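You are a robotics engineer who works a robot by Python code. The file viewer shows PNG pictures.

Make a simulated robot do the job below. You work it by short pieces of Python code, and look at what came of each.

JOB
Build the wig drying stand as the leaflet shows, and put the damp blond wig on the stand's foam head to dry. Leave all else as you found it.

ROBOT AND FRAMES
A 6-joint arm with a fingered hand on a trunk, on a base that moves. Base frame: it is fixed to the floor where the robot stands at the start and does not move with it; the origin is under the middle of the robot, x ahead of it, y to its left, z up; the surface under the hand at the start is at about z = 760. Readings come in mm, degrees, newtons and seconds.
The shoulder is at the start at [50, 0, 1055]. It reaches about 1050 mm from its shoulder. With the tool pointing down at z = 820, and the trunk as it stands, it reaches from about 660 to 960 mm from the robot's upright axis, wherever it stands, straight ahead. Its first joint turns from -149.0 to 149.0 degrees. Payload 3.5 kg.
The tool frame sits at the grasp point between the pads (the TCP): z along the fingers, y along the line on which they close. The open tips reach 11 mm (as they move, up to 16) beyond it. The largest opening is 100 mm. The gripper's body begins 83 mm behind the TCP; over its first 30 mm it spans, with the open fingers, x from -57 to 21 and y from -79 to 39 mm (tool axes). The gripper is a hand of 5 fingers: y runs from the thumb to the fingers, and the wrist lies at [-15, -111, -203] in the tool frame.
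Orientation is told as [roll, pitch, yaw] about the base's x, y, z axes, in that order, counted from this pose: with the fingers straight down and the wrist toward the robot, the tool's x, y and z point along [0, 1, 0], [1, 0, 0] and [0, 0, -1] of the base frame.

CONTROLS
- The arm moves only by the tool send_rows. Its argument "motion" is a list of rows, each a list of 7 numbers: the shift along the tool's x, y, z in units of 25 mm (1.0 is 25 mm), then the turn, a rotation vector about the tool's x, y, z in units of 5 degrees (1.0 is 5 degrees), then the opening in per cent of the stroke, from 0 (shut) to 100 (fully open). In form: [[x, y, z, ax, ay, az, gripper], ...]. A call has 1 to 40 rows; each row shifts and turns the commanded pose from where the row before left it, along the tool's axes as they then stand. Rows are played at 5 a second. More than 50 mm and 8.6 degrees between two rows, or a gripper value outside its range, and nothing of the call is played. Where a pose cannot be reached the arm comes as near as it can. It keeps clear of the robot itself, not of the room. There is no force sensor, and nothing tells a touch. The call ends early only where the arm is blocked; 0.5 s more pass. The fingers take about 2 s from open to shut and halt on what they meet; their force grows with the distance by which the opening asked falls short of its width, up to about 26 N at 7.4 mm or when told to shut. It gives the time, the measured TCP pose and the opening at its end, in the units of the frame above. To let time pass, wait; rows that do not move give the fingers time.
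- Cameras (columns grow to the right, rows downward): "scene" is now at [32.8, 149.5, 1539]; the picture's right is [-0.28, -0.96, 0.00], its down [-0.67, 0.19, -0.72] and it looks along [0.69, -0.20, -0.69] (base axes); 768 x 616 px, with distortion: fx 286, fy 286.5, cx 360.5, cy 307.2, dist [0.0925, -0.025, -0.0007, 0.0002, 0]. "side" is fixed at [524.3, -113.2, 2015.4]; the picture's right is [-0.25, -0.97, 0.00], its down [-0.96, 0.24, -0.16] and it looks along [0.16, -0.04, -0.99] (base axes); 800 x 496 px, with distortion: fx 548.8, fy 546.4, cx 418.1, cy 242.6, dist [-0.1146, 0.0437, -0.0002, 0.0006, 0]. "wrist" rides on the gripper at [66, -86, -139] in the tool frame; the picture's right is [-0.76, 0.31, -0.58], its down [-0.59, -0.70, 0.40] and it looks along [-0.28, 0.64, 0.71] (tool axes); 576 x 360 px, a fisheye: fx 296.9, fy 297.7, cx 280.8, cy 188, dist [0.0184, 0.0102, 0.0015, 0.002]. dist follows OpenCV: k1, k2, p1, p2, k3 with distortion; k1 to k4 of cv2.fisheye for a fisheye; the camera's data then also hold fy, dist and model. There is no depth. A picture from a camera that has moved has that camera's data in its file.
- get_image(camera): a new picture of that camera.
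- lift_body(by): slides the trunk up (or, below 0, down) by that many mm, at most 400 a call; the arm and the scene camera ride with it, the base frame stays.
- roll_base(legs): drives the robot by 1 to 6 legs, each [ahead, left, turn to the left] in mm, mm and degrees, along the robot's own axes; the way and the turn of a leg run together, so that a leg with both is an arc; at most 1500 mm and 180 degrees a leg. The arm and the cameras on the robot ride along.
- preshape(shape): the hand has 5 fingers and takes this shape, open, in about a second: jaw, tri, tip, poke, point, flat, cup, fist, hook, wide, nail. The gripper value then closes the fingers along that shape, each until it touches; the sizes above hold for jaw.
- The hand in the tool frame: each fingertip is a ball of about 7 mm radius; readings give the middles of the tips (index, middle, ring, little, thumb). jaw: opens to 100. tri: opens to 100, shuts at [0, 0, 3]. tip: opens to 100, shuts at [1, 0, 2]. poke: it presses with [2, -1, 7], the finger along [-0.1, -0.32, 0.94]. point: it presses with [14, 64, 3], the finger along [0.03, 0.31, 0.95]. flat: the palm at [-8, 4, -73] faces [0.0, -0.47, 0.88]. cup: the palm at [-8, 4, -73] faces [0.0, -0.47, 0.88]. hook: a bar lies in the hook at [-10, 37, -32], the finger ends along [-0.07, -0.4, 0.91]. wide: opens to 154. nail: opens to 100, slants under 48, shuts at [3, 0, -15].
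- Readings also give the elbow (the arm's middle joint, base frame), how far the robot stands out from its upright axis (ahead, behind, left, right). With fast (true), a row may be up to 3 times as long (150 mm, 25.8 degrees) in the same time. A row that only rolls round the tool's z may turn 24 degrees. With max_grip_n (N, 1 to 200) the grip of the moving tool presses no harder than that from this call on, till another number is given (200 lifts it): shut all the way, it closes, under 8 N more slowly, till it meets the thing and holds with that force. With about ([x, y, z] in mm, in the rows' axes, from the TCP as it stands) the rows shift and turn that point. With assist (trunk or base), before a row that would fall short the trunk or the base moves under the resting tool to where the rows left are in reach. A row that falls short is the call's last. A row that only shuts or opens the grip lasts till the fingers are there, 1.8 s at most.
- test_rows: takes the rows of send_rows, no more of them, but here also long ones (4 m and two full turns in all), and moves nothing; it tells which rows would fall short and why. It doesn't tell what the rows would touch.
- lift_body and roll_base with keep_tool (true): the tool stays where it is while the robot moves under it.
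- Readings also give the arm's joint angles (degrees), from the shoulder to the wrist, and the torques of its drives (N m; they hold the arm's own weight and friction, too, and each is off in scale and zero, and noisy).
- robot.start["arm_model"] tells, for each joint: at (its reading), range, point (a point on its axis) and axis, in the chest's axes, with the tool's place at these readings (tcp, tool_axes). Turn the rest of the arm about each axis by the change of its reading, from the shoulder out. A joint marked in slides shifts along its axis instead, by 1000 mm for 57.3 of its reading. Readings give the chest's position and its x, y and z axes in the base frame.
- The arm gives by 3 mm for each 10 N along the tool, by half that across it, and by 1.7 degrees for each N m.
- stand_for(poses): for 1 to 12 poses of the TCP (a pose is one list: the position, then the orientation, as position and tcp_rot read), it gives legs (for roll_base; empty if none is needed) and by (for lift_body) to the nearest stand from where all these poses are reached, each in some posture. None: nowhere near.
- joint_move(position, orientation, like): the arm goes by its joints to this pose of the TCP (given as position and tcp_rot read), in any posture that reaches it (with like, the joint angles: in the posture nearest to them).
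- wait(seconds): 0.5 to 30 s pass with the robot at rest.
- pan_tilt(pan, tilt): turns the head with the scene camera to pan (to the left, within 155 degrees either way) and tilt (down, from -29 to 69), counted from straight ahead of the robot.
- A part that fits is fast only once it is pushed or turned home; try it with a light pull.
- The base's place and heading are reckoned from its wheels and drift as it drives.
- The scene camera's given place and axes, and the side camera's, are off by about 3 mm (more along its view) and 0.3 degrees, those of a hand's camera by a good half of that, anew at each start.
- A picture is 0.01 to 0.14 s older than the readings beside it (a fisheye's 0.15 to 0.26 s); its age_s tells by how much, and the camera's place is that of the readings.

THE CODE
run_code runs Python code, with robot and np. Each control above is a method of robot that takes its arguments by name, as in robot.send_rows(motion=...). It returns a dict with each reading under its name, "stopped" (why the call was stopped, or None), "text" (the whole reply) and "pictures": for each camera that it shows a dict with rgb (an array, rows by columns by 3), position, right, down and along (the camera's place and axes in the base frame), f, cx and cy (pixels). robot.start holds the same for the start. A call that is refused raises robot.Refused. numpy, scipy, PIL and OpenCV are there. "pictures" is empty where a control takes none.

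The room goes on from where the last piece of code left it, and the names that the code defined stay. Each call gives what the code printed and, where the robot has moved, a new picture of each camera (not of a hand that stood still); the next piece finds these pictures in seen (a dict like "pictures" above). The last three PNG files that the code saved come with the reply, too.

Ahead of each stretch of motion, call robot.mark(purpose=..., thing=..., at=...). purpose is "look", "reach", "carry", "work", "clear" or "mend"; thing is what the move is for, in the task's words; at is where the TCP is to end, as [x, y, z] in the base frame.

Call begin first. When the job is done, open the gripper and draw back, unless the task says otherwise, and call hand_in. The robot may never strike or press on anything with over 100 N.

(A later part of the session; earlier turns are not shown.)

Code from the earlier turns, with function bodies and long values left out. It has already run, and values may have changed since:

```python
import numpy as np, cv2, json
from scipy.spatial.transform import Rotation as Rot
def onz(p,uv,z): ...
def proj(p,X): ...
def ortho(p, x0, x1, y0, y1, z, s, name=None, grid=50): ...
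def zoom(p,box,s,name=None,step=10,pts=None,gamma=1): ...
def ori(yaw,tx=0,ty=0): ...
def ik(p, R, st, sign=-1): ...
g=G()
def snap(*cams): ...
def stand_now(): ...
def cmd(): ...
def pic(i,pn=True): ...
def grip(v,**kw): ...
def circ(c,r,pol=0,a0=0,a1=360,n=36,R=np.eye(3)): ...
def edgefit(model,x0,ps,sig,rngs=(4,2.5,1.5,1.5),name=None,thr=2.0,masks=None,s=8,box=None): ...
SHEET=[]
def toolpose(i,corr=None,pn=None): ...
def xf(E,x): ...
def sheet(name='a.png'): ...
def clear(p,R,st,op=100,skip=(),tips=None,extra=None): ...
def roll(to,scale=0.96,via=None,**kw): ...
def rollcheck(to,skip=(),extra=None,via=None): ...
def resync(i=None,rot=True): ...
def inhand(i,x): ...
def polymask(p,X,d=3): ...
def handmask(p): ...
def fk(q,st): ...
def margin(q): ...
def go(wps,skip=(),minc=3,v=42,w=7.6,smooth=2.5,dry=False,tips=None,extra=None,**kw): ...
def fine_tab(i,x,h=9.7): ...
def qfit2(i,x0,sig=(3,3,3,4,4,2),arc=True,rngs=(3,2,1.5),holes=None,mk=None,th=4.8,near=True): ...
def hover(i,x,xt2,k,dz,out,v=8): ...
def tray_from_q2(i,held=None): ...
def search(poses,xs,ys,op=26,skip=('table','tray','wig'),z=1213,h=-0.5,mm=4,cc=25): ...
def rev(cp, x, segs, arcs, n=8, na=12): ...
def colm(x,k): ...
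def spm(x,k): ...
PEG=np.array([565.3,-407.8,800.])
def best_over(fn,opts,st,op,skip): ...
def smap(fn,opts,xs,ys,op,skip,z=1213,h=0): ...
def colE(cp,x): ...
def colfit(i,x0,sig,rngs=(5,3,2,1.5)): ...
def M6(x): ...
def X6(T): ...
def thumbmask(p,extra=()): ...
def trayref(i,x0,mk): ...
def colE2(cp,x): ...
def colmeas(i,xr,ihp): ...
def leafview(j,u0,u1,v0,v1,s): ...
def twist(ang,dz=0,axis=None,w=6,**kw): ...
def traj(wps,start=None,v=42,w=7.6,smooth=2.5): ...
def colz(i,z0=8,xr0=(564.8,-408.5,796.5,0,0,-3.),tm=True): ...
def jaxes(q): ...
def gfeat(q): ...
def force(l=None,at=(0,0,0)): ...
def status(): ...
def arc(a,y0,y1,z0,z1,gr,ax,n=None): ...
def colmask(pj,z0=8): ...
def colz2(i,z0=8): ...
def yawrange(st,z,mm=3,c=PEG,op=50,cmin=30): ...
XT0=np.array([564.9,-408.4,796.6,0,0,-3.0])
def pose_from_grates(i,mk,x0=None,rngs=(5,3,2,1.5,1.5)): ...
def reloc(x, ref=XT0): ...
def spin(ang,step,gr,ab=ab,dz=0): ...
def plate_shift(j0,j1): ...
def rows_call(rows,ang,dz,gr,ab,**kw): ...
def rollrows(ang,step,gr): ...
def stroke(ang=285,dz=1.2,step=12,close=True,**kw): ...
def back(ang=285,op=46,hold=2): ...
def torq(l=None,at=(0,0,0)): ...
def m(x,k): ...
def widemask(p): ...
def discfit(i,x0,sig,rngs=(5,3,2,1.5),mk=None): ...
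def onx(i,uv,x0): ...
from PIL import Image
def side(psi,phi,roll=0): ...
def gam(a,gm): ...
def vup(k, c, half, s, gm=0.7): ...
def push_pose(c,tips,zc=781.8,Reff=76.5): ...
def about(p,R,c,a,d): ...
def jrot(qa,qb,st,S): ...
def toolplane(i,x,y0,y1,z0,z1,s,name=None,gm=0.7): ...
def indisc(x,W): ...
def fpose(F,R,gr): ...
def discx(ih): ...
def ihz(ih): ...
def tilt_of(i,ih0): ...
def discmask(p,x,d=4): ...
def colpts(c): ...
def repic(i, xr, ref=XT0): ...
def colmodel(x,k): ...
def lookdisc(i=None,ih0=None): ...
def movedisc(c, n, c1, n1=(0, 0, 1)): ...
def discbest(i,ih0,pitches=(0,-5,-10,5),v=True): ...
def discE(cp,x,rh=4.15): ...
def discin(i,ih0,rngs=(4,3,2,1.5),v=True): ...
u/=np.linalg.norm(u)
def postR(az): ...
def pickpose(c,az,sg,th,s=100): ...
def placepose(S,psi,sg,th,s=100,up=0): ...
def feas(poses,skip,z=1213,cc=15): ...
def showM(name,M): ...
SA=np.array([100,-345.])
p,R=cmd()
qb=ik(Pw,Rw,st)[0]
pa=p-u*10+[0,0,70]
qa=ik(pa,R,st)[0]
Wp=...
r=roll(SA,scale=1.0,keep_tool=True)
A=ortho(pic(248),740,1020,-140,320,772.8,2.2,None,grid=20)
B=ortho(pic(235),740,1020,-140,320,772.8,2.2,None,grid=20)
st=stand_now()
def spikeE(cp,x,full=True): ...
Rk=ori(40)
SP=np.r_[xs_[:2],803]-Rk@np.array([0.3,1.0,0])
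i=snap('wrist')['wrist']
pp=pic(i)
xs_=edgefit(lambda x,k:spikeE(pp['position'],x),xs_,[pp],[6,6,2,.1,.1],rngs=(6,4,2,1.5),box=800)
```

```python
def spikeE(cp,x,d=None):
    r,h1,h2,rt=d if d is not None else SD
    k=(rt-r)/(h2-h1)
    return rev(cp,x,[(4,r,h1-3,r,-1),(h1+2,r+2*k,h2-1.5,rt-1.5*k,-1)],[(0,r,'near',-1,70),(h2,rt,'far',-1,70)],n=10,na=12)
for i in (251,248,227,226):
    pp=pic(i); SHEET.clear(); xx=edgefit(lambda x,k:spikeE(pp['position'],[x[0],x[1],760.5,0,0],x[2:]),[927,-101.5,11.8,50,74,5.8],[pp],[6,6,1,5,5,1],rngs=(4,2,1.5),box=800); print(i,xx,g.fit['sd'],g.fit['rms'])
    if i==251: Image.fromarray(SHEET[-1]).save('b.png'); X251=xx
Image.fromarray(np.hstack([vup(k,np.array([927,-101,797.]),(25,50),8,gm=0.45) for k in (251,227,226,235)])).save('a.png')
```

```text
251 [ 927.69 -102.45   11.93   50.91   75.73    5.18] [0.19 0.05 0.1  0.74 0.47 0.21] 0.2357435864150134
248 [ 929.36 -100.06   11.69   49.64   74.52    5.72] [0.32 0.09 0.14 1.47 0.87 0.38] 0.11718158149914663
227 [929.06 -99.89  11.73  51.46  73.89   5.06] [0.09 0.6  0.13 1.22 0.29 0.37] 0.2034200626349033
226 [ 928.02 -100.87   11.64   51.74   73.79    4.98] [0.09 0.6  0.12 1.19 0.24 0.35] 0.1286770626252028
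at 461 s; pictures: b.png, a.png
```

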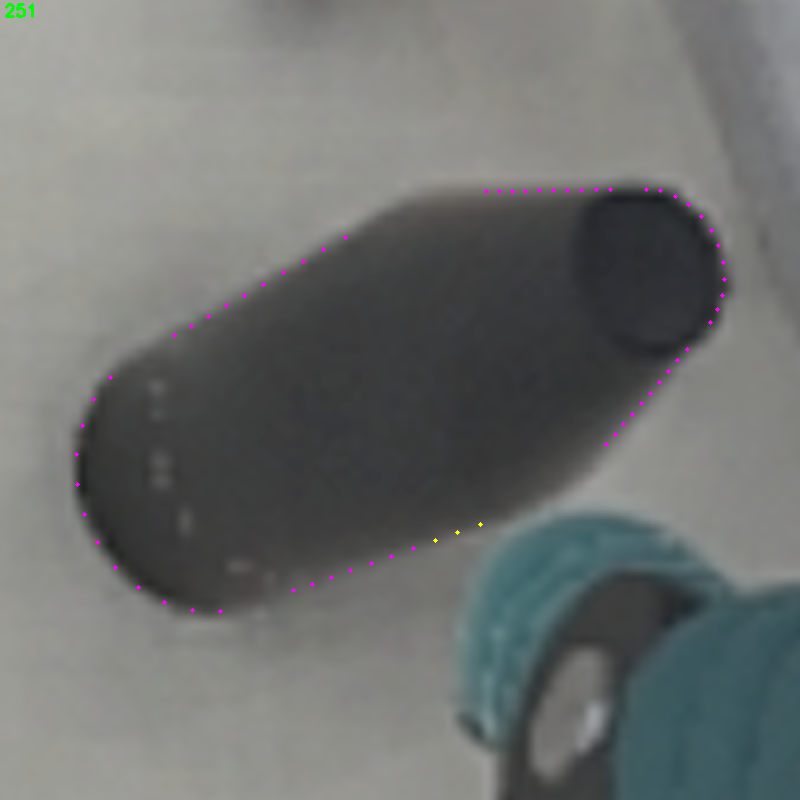

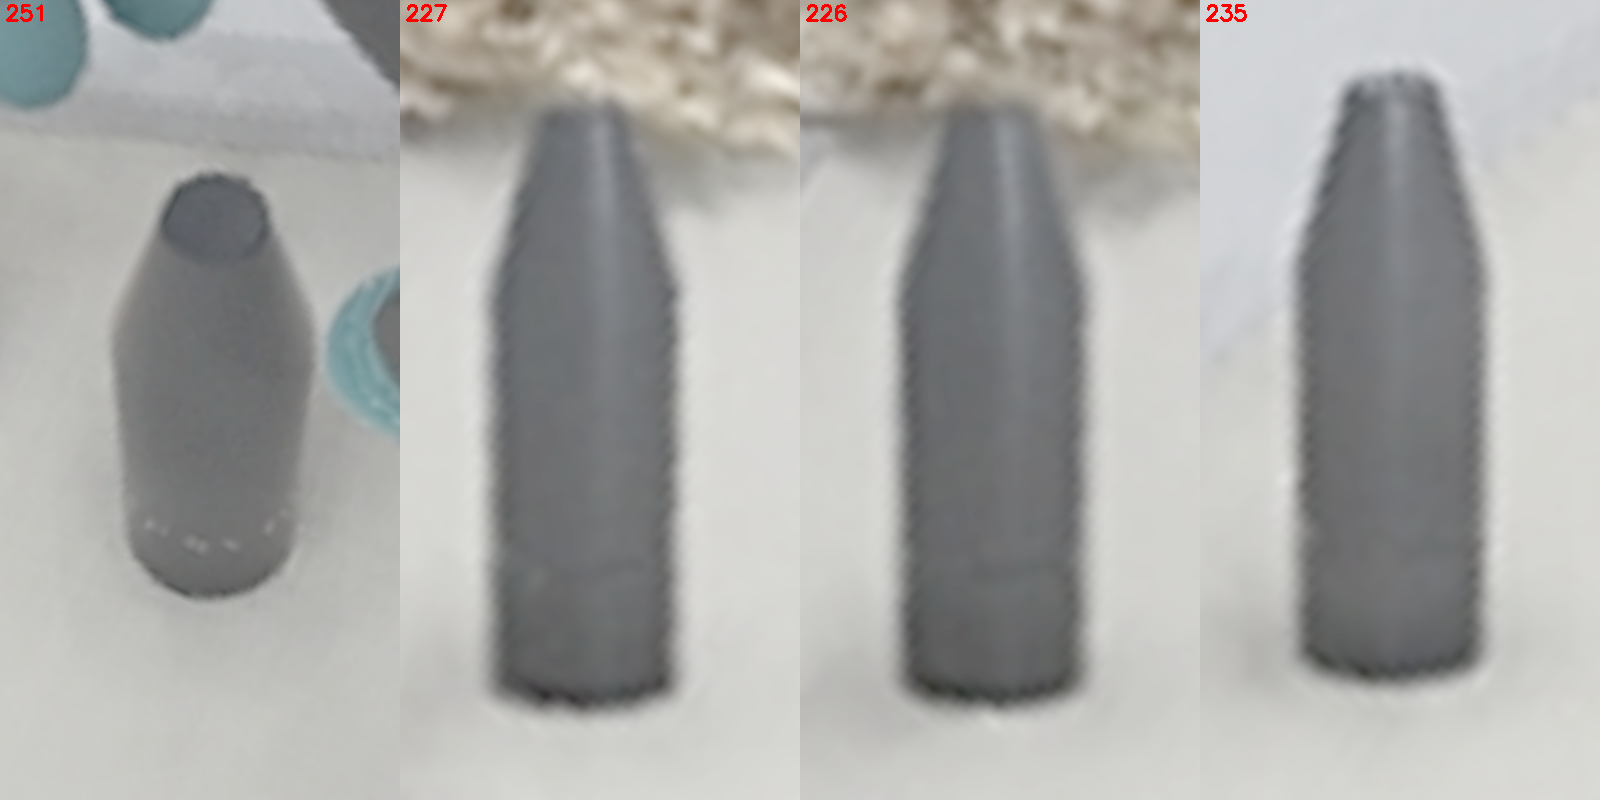

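```python
SD=(11.8,51.3,74.2,5.1); pp=pic(251); SHEET.clear(); xs_=edgefit(lambda x,k:spikeE(pp['position'],x),[927,-102.4,762,0,0],[pp],[6,6,1.5,.1,.1],rngs=(3,2,1.5),box=800); print(xs_,g.fit)
resync(251); SP=np.r_[xs_[:2],xs_[2]+41]-Rk@np.array([0.3,1.2,0])
go([(SP+[0,0,30],Rk,40,12),(SP,Rk,38,12)],skip=('spike',))
grip(0,max_grip_n=14)
i=snap('wrist')['wrist']; pp=pic(i); SHEET.clear(); x=edgefit(lambda x,k:spikeE(pp['position'],x),xs_,[pp],[6,6,2,4,4],rngs=(4,2,1.5),box=800,masks=[thumbmask(pp)]); print(x,g.fit); sheet('b.png'); ihs=inhand(i,np.r_[x,0]); print(ihs[0],ihs[1][:,2])
```

```text
[ 926.35 -102.44  763.46    0.11    0.13] {'sd': array([0.31, 0.1 , 0.63, 0.1 , 0.18]), 'n': 60, 'rms': 0.27136897380918173}
rows 8 margin 22.1 jump 1 qmin [-13.  74.   0.  15.  23. -45. -41.] qmax [-13.  77.   0.  15.  24. -43. -39.] {'table': 32, 'wall': 28, 'leaflet': 44, 'post1': 28}
t 462.8 at [ 926.2 -102.8  806. ] err [0.6 0.7 1.5] rerr [0.08 0.06 0.04] w 37.4 F [ 0.6  0.2 -0.2] t6 -0.01
t 464.1 at [ 926.1 -102.2  805. ] err [0.5 1.3 0.5] rerr [0.01 0.14 0.04] w 18.8 F [-0.1  0.  -0.1] t6 0.0
  tips [[7.9, 16.1, 3.8], [-8.9, 15.8, 3.5], [-24.9, -16.7, -42.1], [-33.2, -16.3, -50.9], [0.7, -15.5, 1.5]]
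pics {'wrist': 252}
[ 922.17 -101.3   764.87    0.63   -0.33] {'sd': array([0.85, 0.15, 1.81, 0.24, 0.77]), 'n': 34, 'rms': 0.27138984812797173}
[ 3.14 -2.42 40.14] [-0.   -0.01 -1.  ]
at 464 s; pictures: scene, wrist, side, b.png
```

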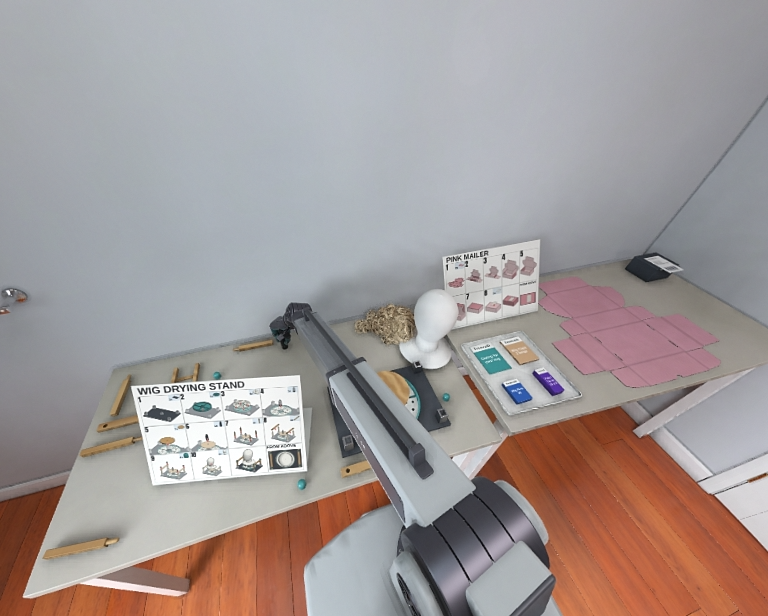

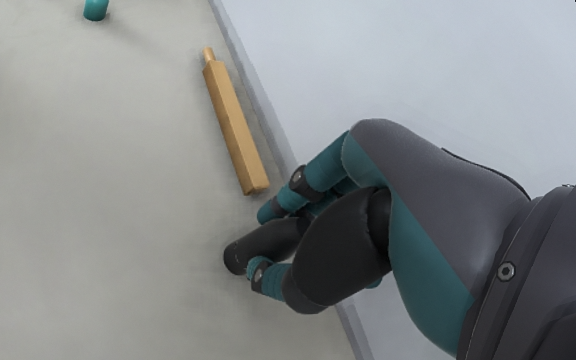

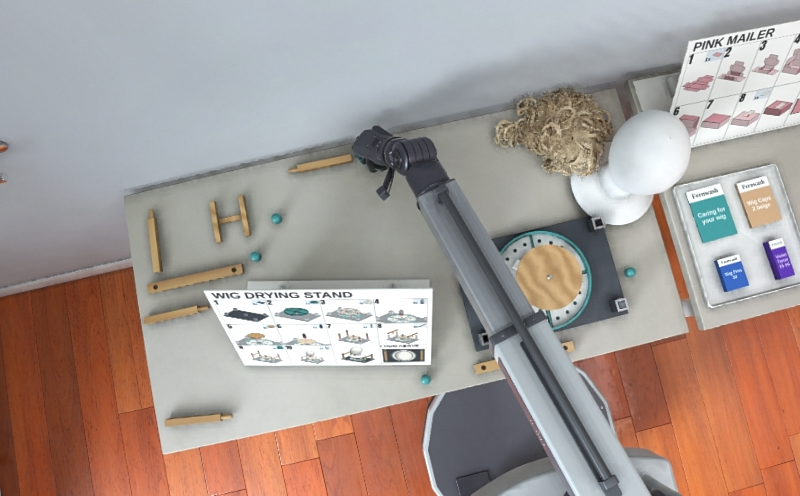

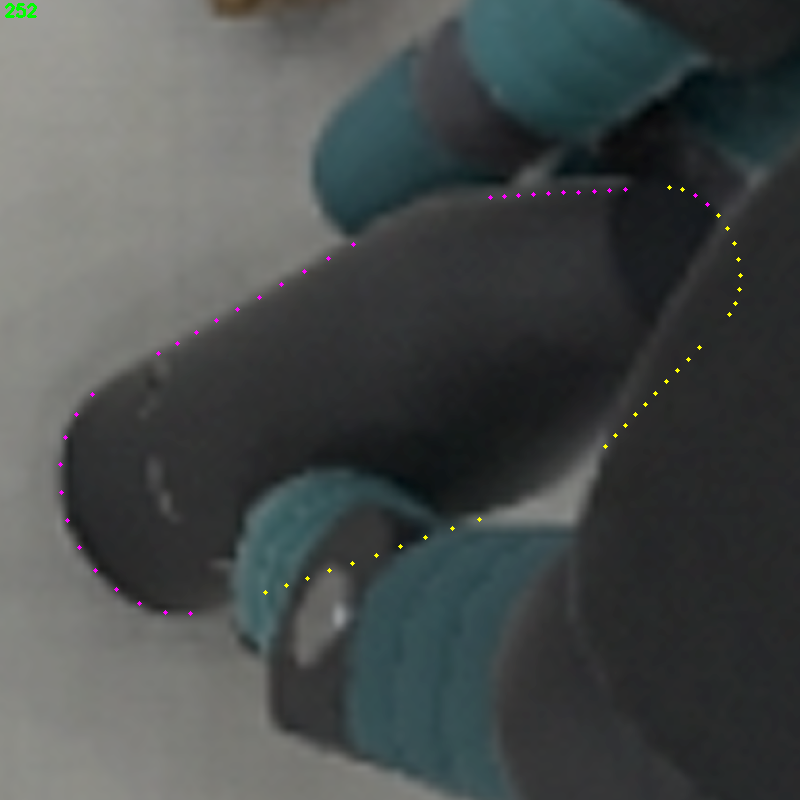

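```python
SB=np.array([-90,-335.]); print(yawrange([*SB,-0.5,1214],908-PEG[2]))
EXS=np.array([[0,1,z,12.] for z in (30,15,0,-15)])
resync(); p,R=cmd(); d=np.array([*(np.array(st[:2])-SB),0]); Ry_=ori(122)
Pq=np.array([565.3,-408.3,950])-Ry_@np.array([0,1.3,0])+d; print(Pq)
robot.mark(purpose='carry',thing='black spike, onto the pin in the disc',at=list(Pq-d-[0,0,42]))
Wp=[(p+[0,0,15],R,0,12),(p+[-25,-40,90],ori(52),0),(Pq,Ry_,0)]
tr=go(Wp,skip=('spike','spk2'),extra=EXS,dry=True)
go(Wp,skip=('spike','spk2'),extra=EXS,minc=-0.5)
assert rollcheck(SB,skip=('spike','spk2'),extra=EXS)>12
r=roll(SB,scale=1.0)
ids=snap('wrist','side')
```

```text
(np.int64(-145), np.int64(130))
[ 756.07 -414.38  950.  ]
rows 17 margin 4.1 jump 8 qmin [ -13.   74.    0.   12.   24. -111. -131.] qmax [ 13.  85.   0.  15.  37. -43. -41.] {'table': 5, 'wall': 29, 'leaflet': 44, 'post1': 35}
rows 17 margin 4.1 jump 8 qmin [ -13.   74.    0.   12.   24. -111. -131.] qmax [ 13.  85.   0.  15.  37. -43. -41.] {'table': 5, 'wall': 29, 'leaflet': 44, 'post1': 35}
t 468.4 at [ 754.8 -416.2  949.1] err [-1.3 -1.8 -0.9] rerr [0.17 0.11 0.14] w 17.8 F [ 0.2 -0.1 -0.1] t6 0.0
roll clear {'column': 29}
stand 9 [ -92.1 -336.4   -0.3 1213.4] None
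t 470.0 at [ 562.6 -410.2  947.4] err [0. 0. 0.] rerr [0. 0. 0.] w 17.8 F [ 0.3  0.3 -1.3] t6 -0.02
pics {'wrist': 253, 'side': 254}
at 470 s; pictures: scene, wrist, side
```

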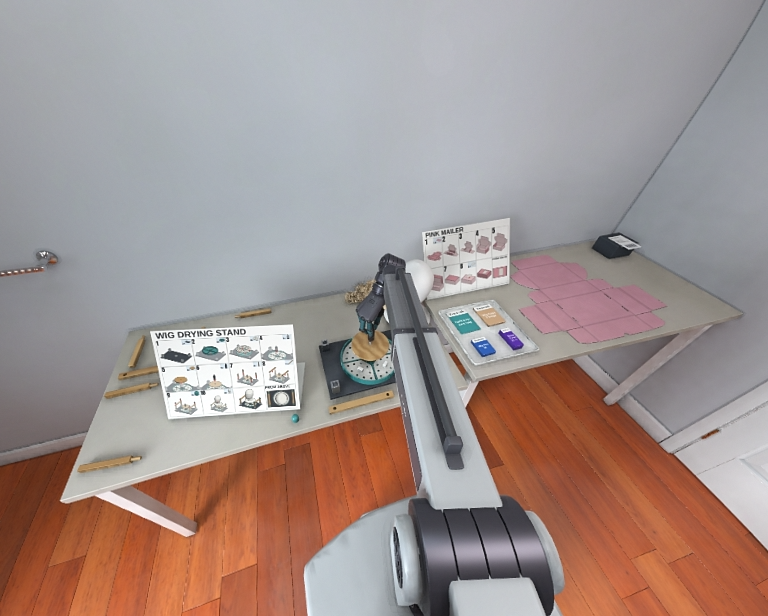

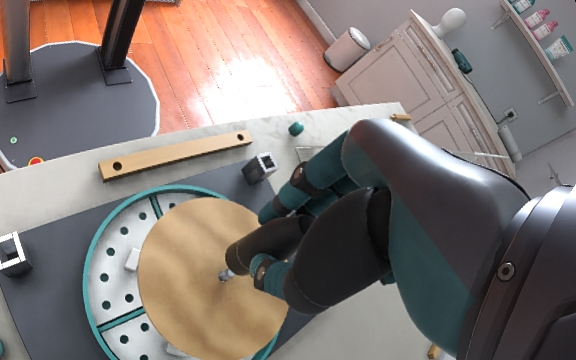

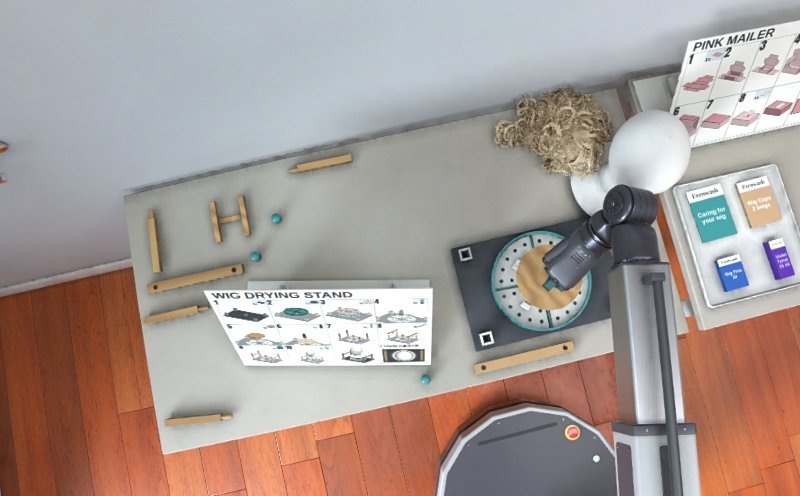

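```python
def circum(t):
    t=np.array(t)[[0,1,4],:2]; A=2*(t[1:]-t[0]); b=(t[1:]**2).sum(1)-(t[0]**2).sum(); return np.linalg.solve(A,b)
def spikein(i,h0=(0,1.3,41.5,0,0),sig=(.6,.6,1.2,4,4),rngs=(4,2,1.5)):
    # h: axis x,y at the fingertips (tool z=3), foot's tool z, lean of the axis
    pp=pic(i); T,R=toolpose(i)
    def pose(h):
        a=np.array([np.radians(h[3]),np.radians(h[4]),1.]); a/=np.linalg.norm(a); b=np.array([h[0],h[1],3])+a*(h[2]-3); n=-R@a
        return np.r_[T+R@b,np.degrees([-np.arcsin(n[1]),np.arctan2(n[0],n[2])])]
    r,h1,h2,rt=SD; k=(rt-r)/(h2-h1)
    h=edgefit(lambda h,k_:rev(pp['position'],pose(h),[(3,r,h1-3,r,0),(h1+2,r+2*k,h2-1.5,rt-1.5*k,0)],[(0,r,'near',-1,75),(h2,rt,'near',-1,75)],n=12,na=14),h0,[pp],sig,rngs=rngs,box=800,masks=[thumbmask(pp)],thr=1.2)
    print('spike in hand',h.round(2),'n',g.fit['n'],'rms %.2f'%g.fit['rms'],g.fit['sd'].round(2),'foot',pose(h).round(2)); return h,pose(h)
def spikemask(p,x,d=4): return polymask(p,xf(np.vstack([circ((0,0,0),12),circ((0,0,60),12)]),np.r_[x,0])[:,:3],d)
def discon(i,x0,mk,sig=(8,8,3,.5,.5),rngs=(8,5,3,2,1.5)):
    pp=pic(i); x=edgefit(lambda x,k:discE(pp['position'],x),x0,[pp],sig,rngs=rngs,box=800,masks=[mk]); print('disc',x.round(2),'n',g.fit['n'],'rms %.2f'%g.fit['rms'],g.fit['sd'].round(2)); return x
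i=253; SHEET.clear(); cc_=circum(g.last['fingertips']); print(cc_); hs,xs_=spikein(i,(*cc_,41.5,0,0)); pp=pic(i)
xd=discon(i,[565.3,-408.3,865.5,0,0],handmask(pp)|spikemask(pp,xs_)); sheet('b.png')
xr=pose_from_grates(i,handmask(pp)|spikemask(pp,xs_)|discmask(pp,xd),x0=XT0+np.r_[xd[:3]-[565.3,-408.3,865.5],0,0,0]); print('tray',xr,g.fit)
im=zoom(pp,(205,250,250,295),16,None,10).copy()
for z in (0,13): 
    for u in proj(pp,circ(xd[:3]+[0,0,z],3.5,n=16)[:,:3]): cv2.circle(im,tuple(np.round((u-[205,250]+.5)*16).astype(int)),3,(255,0,255),-1)
Image.fromarray(im).save('a.png')
```

```text
[-0.46  1.12]
spike in hand [ 0.22 -0.08 43.19 -0.87 -1.54] n 44 rms 0.54 [0.51 0.92 1.36 0.28 0.51] foot [ 563.41 -410.81  904.23   -0.58   -1.4 ]
disc [ 570.5  -408.97  863.77   -0.25    0.63] n 78 rms 0.36 [0.11 0.1  0.27 0.32 0.26]
tray [ 569.34 -408.31  794.82    0.09    0.08   -2.68] {'sd': array([0.09, 0.08, 0.33, 0.19, 0.18, 0.06]), 'n': 145, 'rms': 0.2291028784562774}
at 470 s; pictures: b.png, a.png
```

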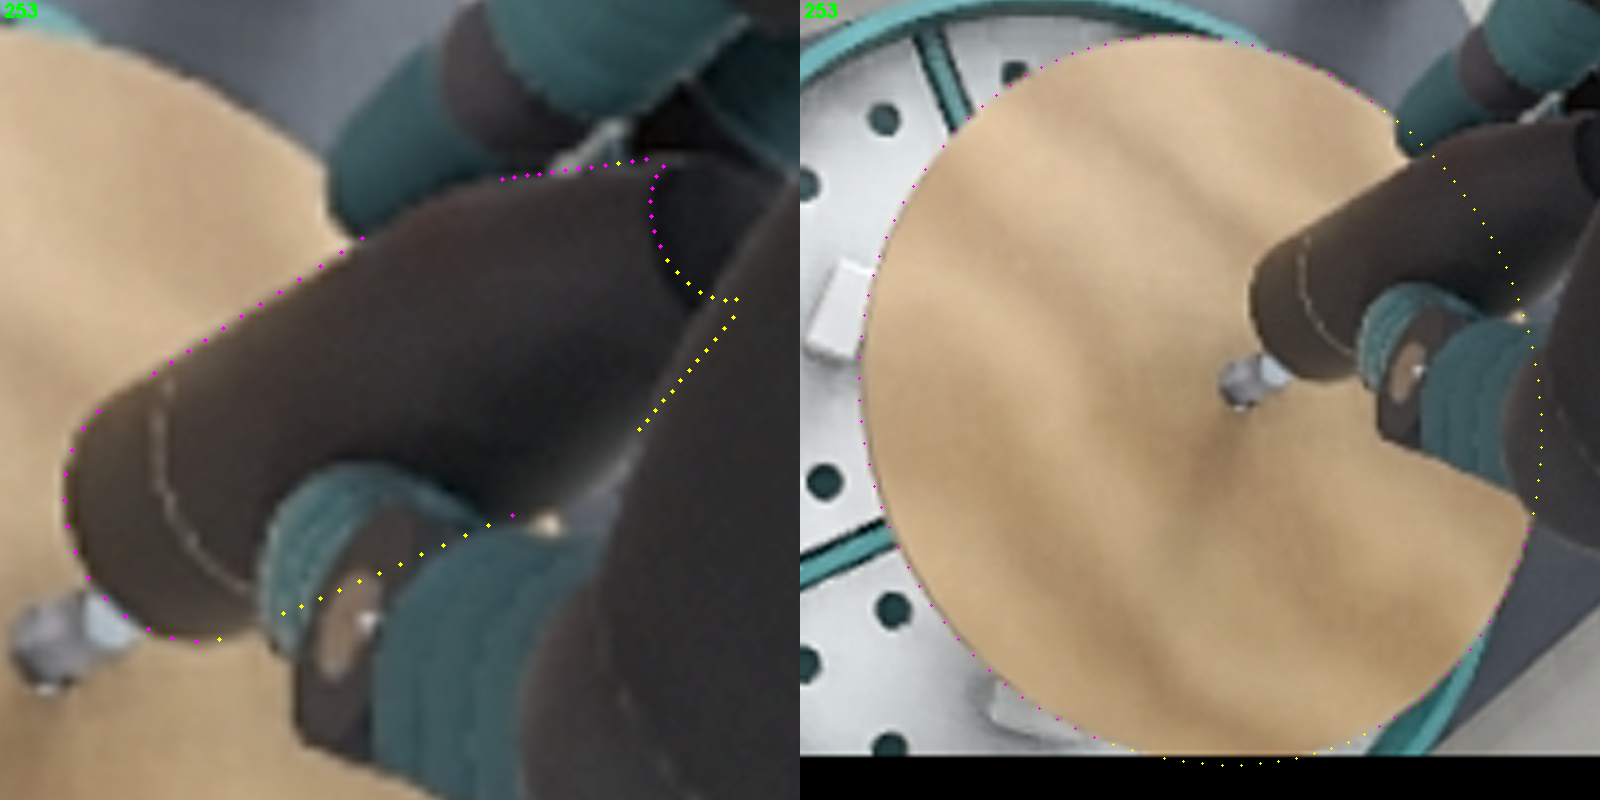

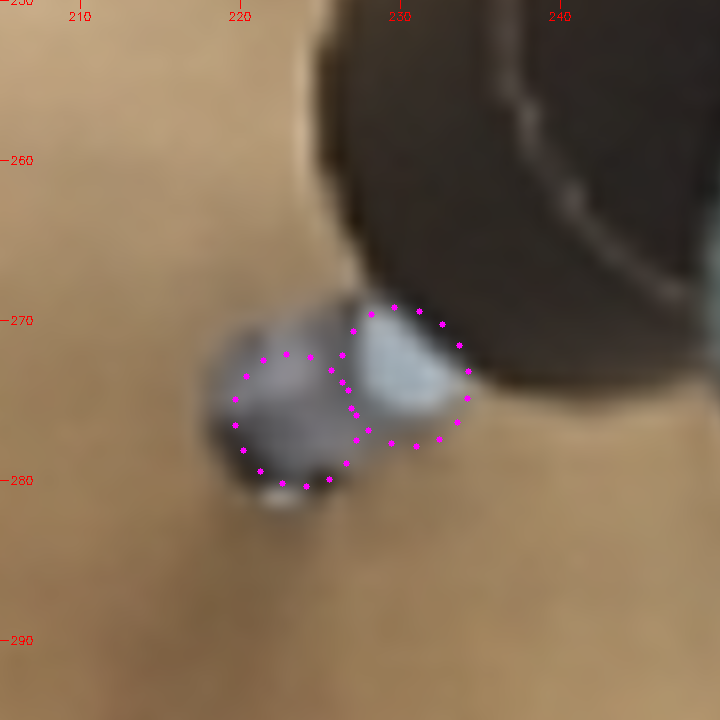

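```python
reloc(xr); pp=pic(253)
ptop=onz(pp,np.array([230.8,272.3]),863.8+14.5); pbase=onz(pp,np.array([222.6,275.3]),863.8); print(ptop,pbase)
def nvec(x): return Rot.from_euler('xyz',[x[3],x[4],0],degrees=True).as_matrix()[:,2]
def moveobj(i,x,c1,n1=(0,0,1.)):
    p,R=cmd(); T,Rm=toolpose(i); Q=Rot.align_vectors([np.array(n1,float)],[nvec(x)])[0].as_matrix(); v=x[:3]-T
    return p+(np.array(c1)-x[:3])+v-Q@v,Q@R
SHEET.clear(); hs,xs_=spikein(253,(*cc_,41.8,0,0),sig=(.5,.5,.8,4,4))
PT=np.array([565.3,-408.3,878.3])
p1,R1=moveobj(253,xs_,PT+[0,0,4.5]); print(p1,margin(ik(p1,R1,stand_now())[0]))
g.hold=2
go([(p1,R1,0,10)],skip=('spike','spk2','column'))
i=snap('wrist')['wrist']; pp=pic(i); SHEET.clear(); cc_=circum(g.last['fingertips']); print(cc_); hs,xs_=spikein(i,(*cc_,41.8,hs[3],hs[4]),sig=(.5,.5,.8,4,4))
xd=discon(i,[565.3,-408.3,864.5,0,0],handmask(pp)|spikemask(pp,xs_),rngs=(5,3,2,1.5)); sheet('b.png')
xr=pose_from_grates(i,handmask(pp)|spikemask(pp,xs_)|discmask(pp,xd),x0=XT0+np.r_[xd[:3]-[565.3,-408.3,865.5],0,0,0]); print('tray',xr,g.fit)
zoom(pp,(205,235,255,285),14,'a.png',10)
```

```text
corr [ 4.75  7.94 -1.18] stand [ -96.1 -332.7   -0.6 1213.4]
[ 565.84 -408.78  878.3 ] [ 565.58 -409.2   863.8 ]
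spike in hand [ 0.43 -0.46 42.68 -0.99 -1.26] n 45 rms 0.56 [0.42 0.75 1.13 0.24 0.43] foot [ 558.94 -411.09  904.73   -0.29   -1.35]
[ 565.5  -407.71  925.49] 4.581901451527486
rows 7 margin 4.1 jump 1 qmin [  13.   83.    0.   13.   27. -111. -132.] qmax [  13.   85.    0.   13.   27. -110. -132.] {}
t 471.5 at [ 565.1 -408.3  925.9] err [-0.4 -0.6  0.4] rerr [-0.06 -0.03  0.01] w 17.8 F [-0.2  0.1 -0.7] t6 0.0
pics {'wrist': 255}
[-0.46  1.12]
spike in hand [ 0.43  0.75 42.3  -1.12 -1.29] n 46 rms 0.60 [0.26 0.45 0.69 0.17 0.29] foot [ 564.34 -407.9   883.63   -0.01   -0.15]
disc [ 562.83 -407.64  865.83   -0.31   -0.11] n 81 rms 0.37 [0.09 0.08 0.18 0.24 0.22]
tray [ 562.45 -407.39  796.72   -0.01    0.02   -3.03] {'sd': array([0.08, 0.07, 0.27, 0.17, 0.15, 0.05]), 'n': 149, 'rms': 0.2210960561899009}
at 472 s; pictures: scene, wrist, side, b.png, a.png
```

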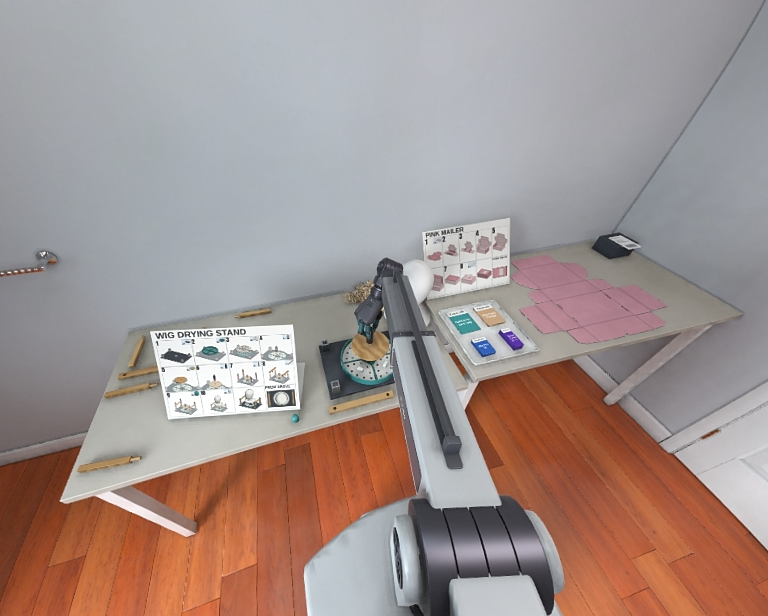

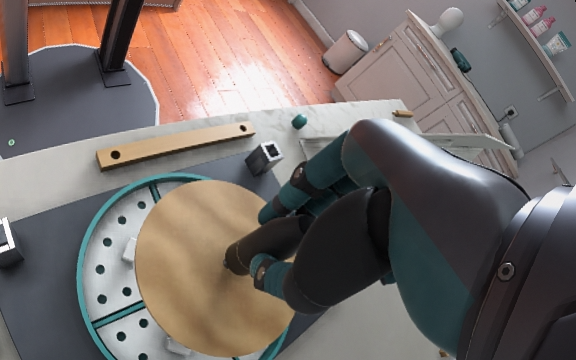

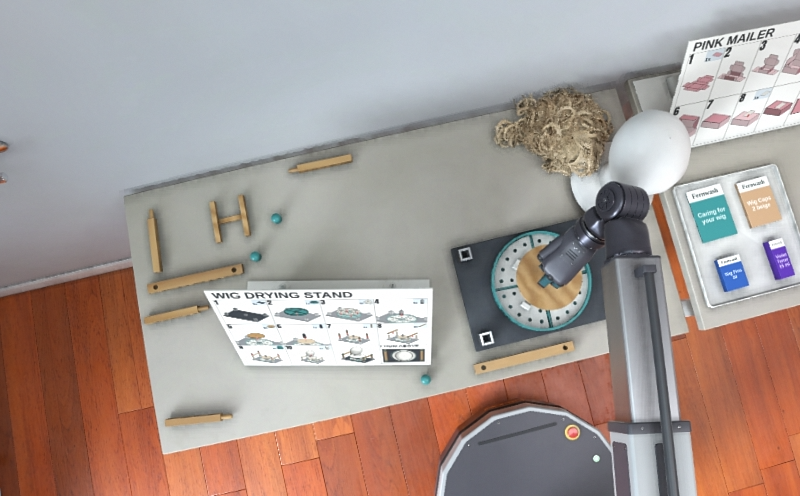

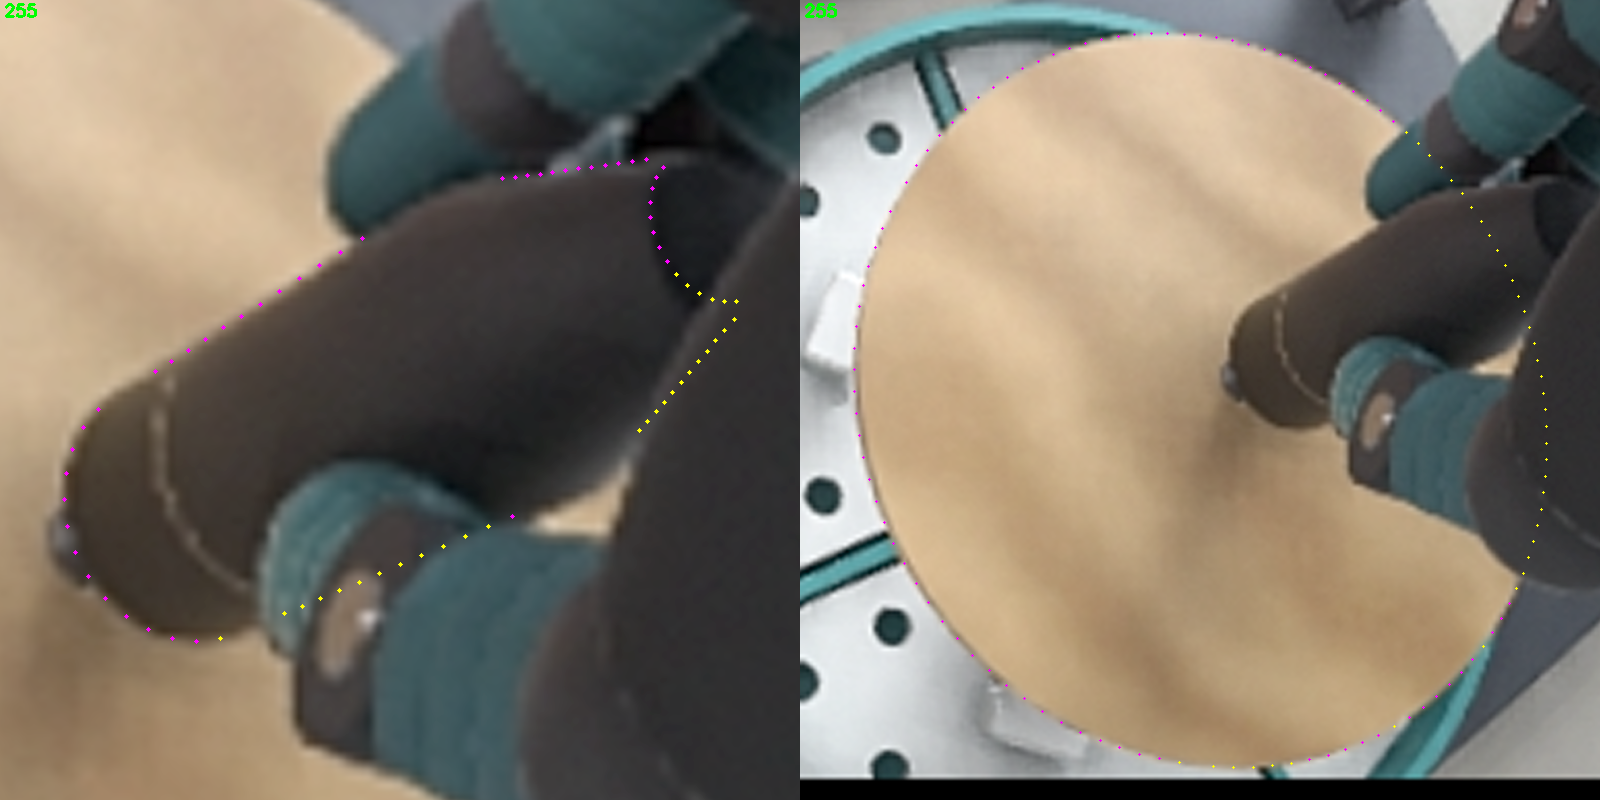

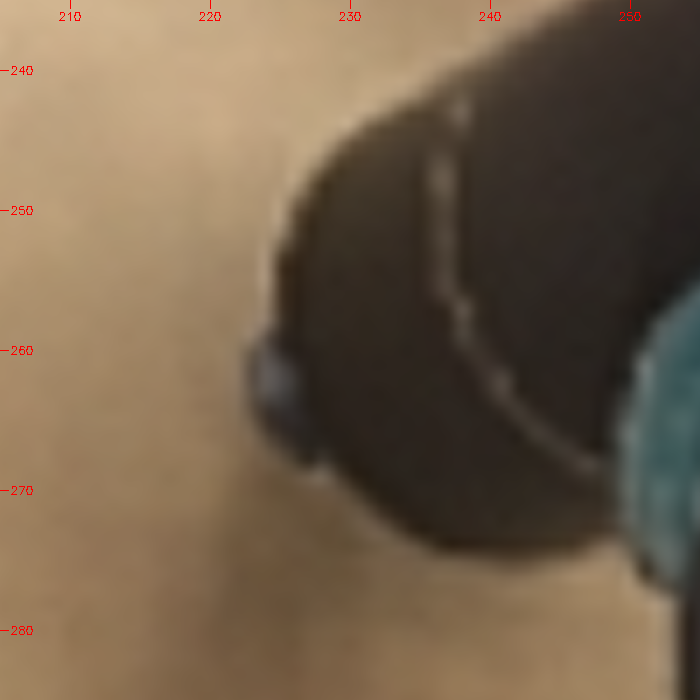

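```python
p,R=cmd(); p1=p+[-1.3,0.3,-2]
go([(p1,R,0,2),(p1+[0,0,-6],R,0,2)],skip=('spike','spk2','column'),smooth=1)
def lookspike():
    i=snap('wrist')['wrist']; pp=pic(i); SHEET.clear(); cc_=circum(g.last['fingertips']); h,x=spikein(i,(*cc_,g.hs[2],g.hs[3],g.hs[4]),sig=(.5,.5,.8,4,4)); g.hs=h
    xd=discon(i,g.xd,handmask(pp)|spikemask(pp,x),rngs=(5,3,2,1.5),sig=(4,4,3,.3,.3)); g.xd=xd; sheet('b.png'); print('foot - disc',(x[:3]-xd[:3]).round(2),torq()); g.i=i; return x,xd
g.hs=hs; g.xd=xd; x,xd=lookspike()
```

```text
rows 8 margin 4.7 jump 0 qmin [  13.   82.    0.   13.   27. -110. -132.] qmax [  13.   83.    0.   13.   27. -110. -132.] {}
t 473.2 at [ 563.2 -406.2  924.6] err [-1.   1.2  7.1] rerr [-0.01 -0.11  0.01] w 18.1 F [ 0.5  0.4 11.2] t6 -0.07
pics {'wrist': 256}
spike in hand [ 0.48 -0.49 42.49 -0.74 -2.91] n 46 rms 0.58 [0.28 0.5  0.72 0.19 0.33] foot [ 563.53 -407.89  882.13   -1.54   -0.77]
disc [ 563.51 -408.27  866.78   -0.3     0.21] n 77 rms 0.32 [0.09 0.07 0.18 0.2  0.2 ]
foot - disc [ 0.02  0.38 15.35] [ 0.49  0.39 11.27  0.03]
at 473 s; pictures: scene, wrist, side, b.png
```

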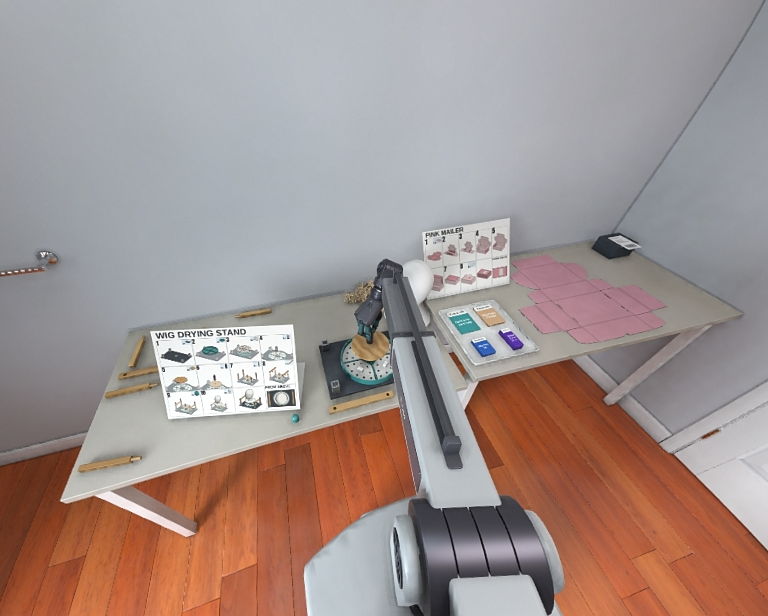

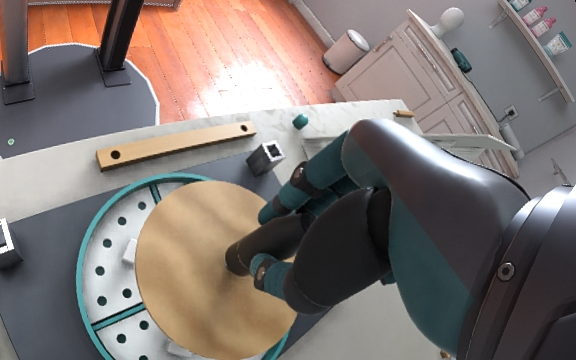

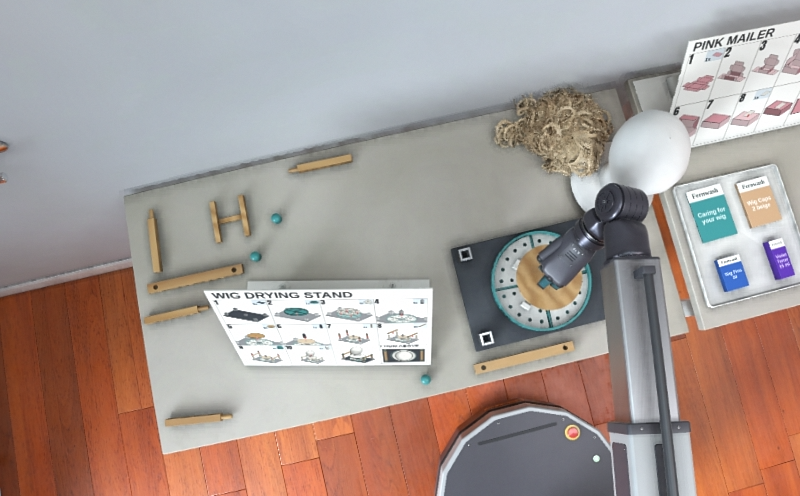

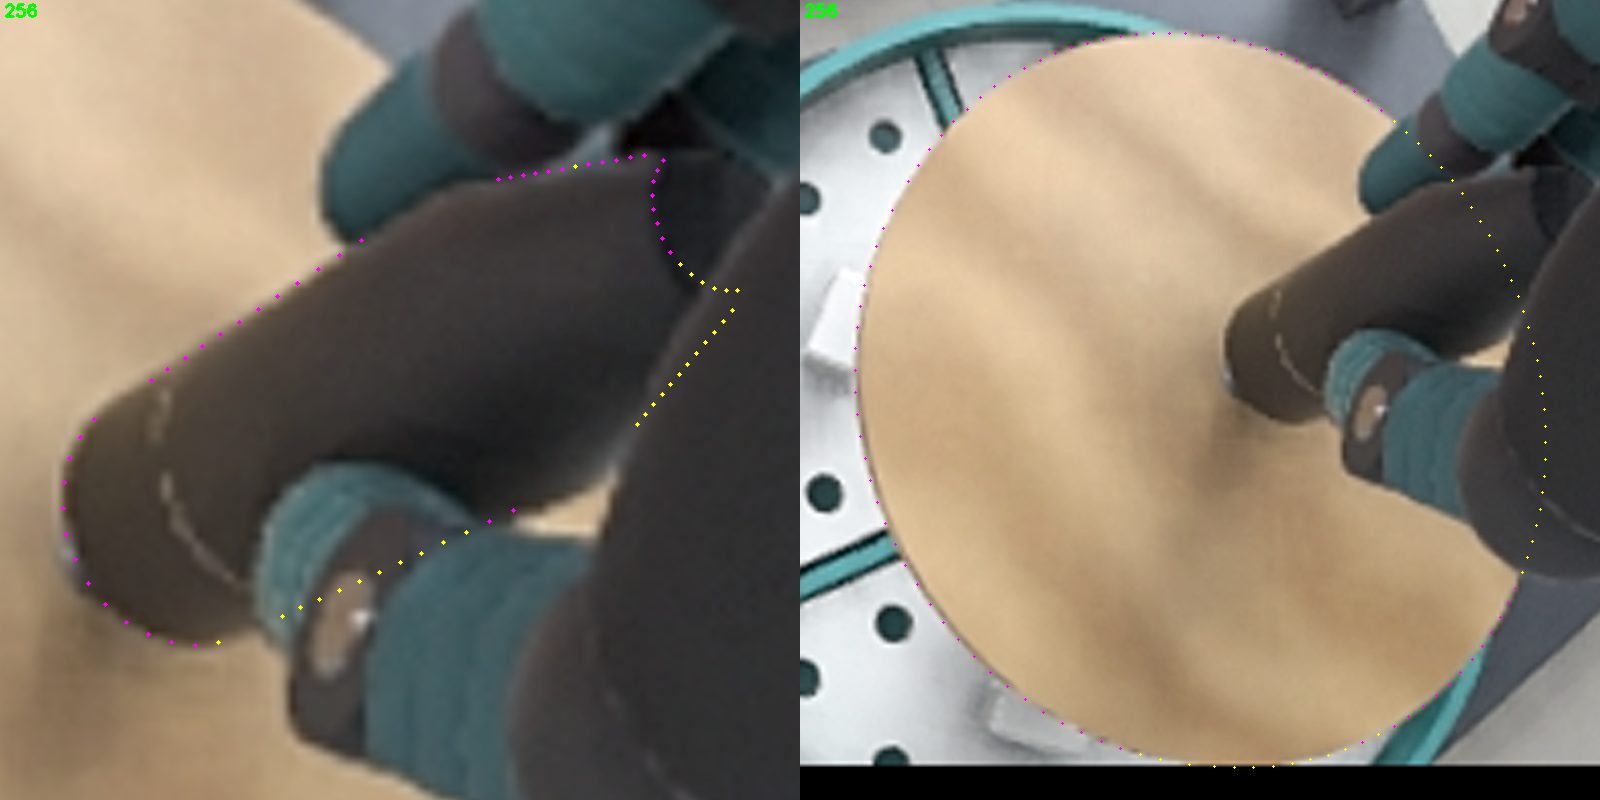

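```python
p,R=cmd(); p1=p+[0,0,6.8]; p2=p1+[-0.1,-1.4,0]
g.hold=1
go([(p1,R,0,5),(p2,R,0,1.5),(p2+[0,0,-5],R,0,2)],skip=('spike','spk2','column'),smooth=0.5)
x,xd=lookspike()
```

```text
rows 7 margin 4.7 jump 0 qmin [  13.   82.    0.   13.   27. -110. -132.] qmax [  13.   83.    0.   13.   27. -110. -132.] {}
t 474.8 at [ 562.9 -408.1  923.2] err [-1.2  0.7  3.9] rerr [-0.01 -0.11  0.01] w 17.0 F [0.4 0.9 9.8] t6 -0.07
pics {'wrist': 257}
spike in hand [-0.55 -0.31 42.47 -2.01 -0.95] n 42 rms 0.58 [0.22 0.4  0.6  0.16 0.27] foot [ 563.99 -407.47  880.73    0.8    -0.81]
disc [ 563.77 -408.52  865.95   -0.23    0.25] n 77 rms 0.35 [0.09 0.07 0.18 0.21 0.18]
foot - disc [ 0.22  1.04 14.78] [0.39 0.91 9.76 0.02]
at 475 s; pictures: scene, wrist, side, b.png
```

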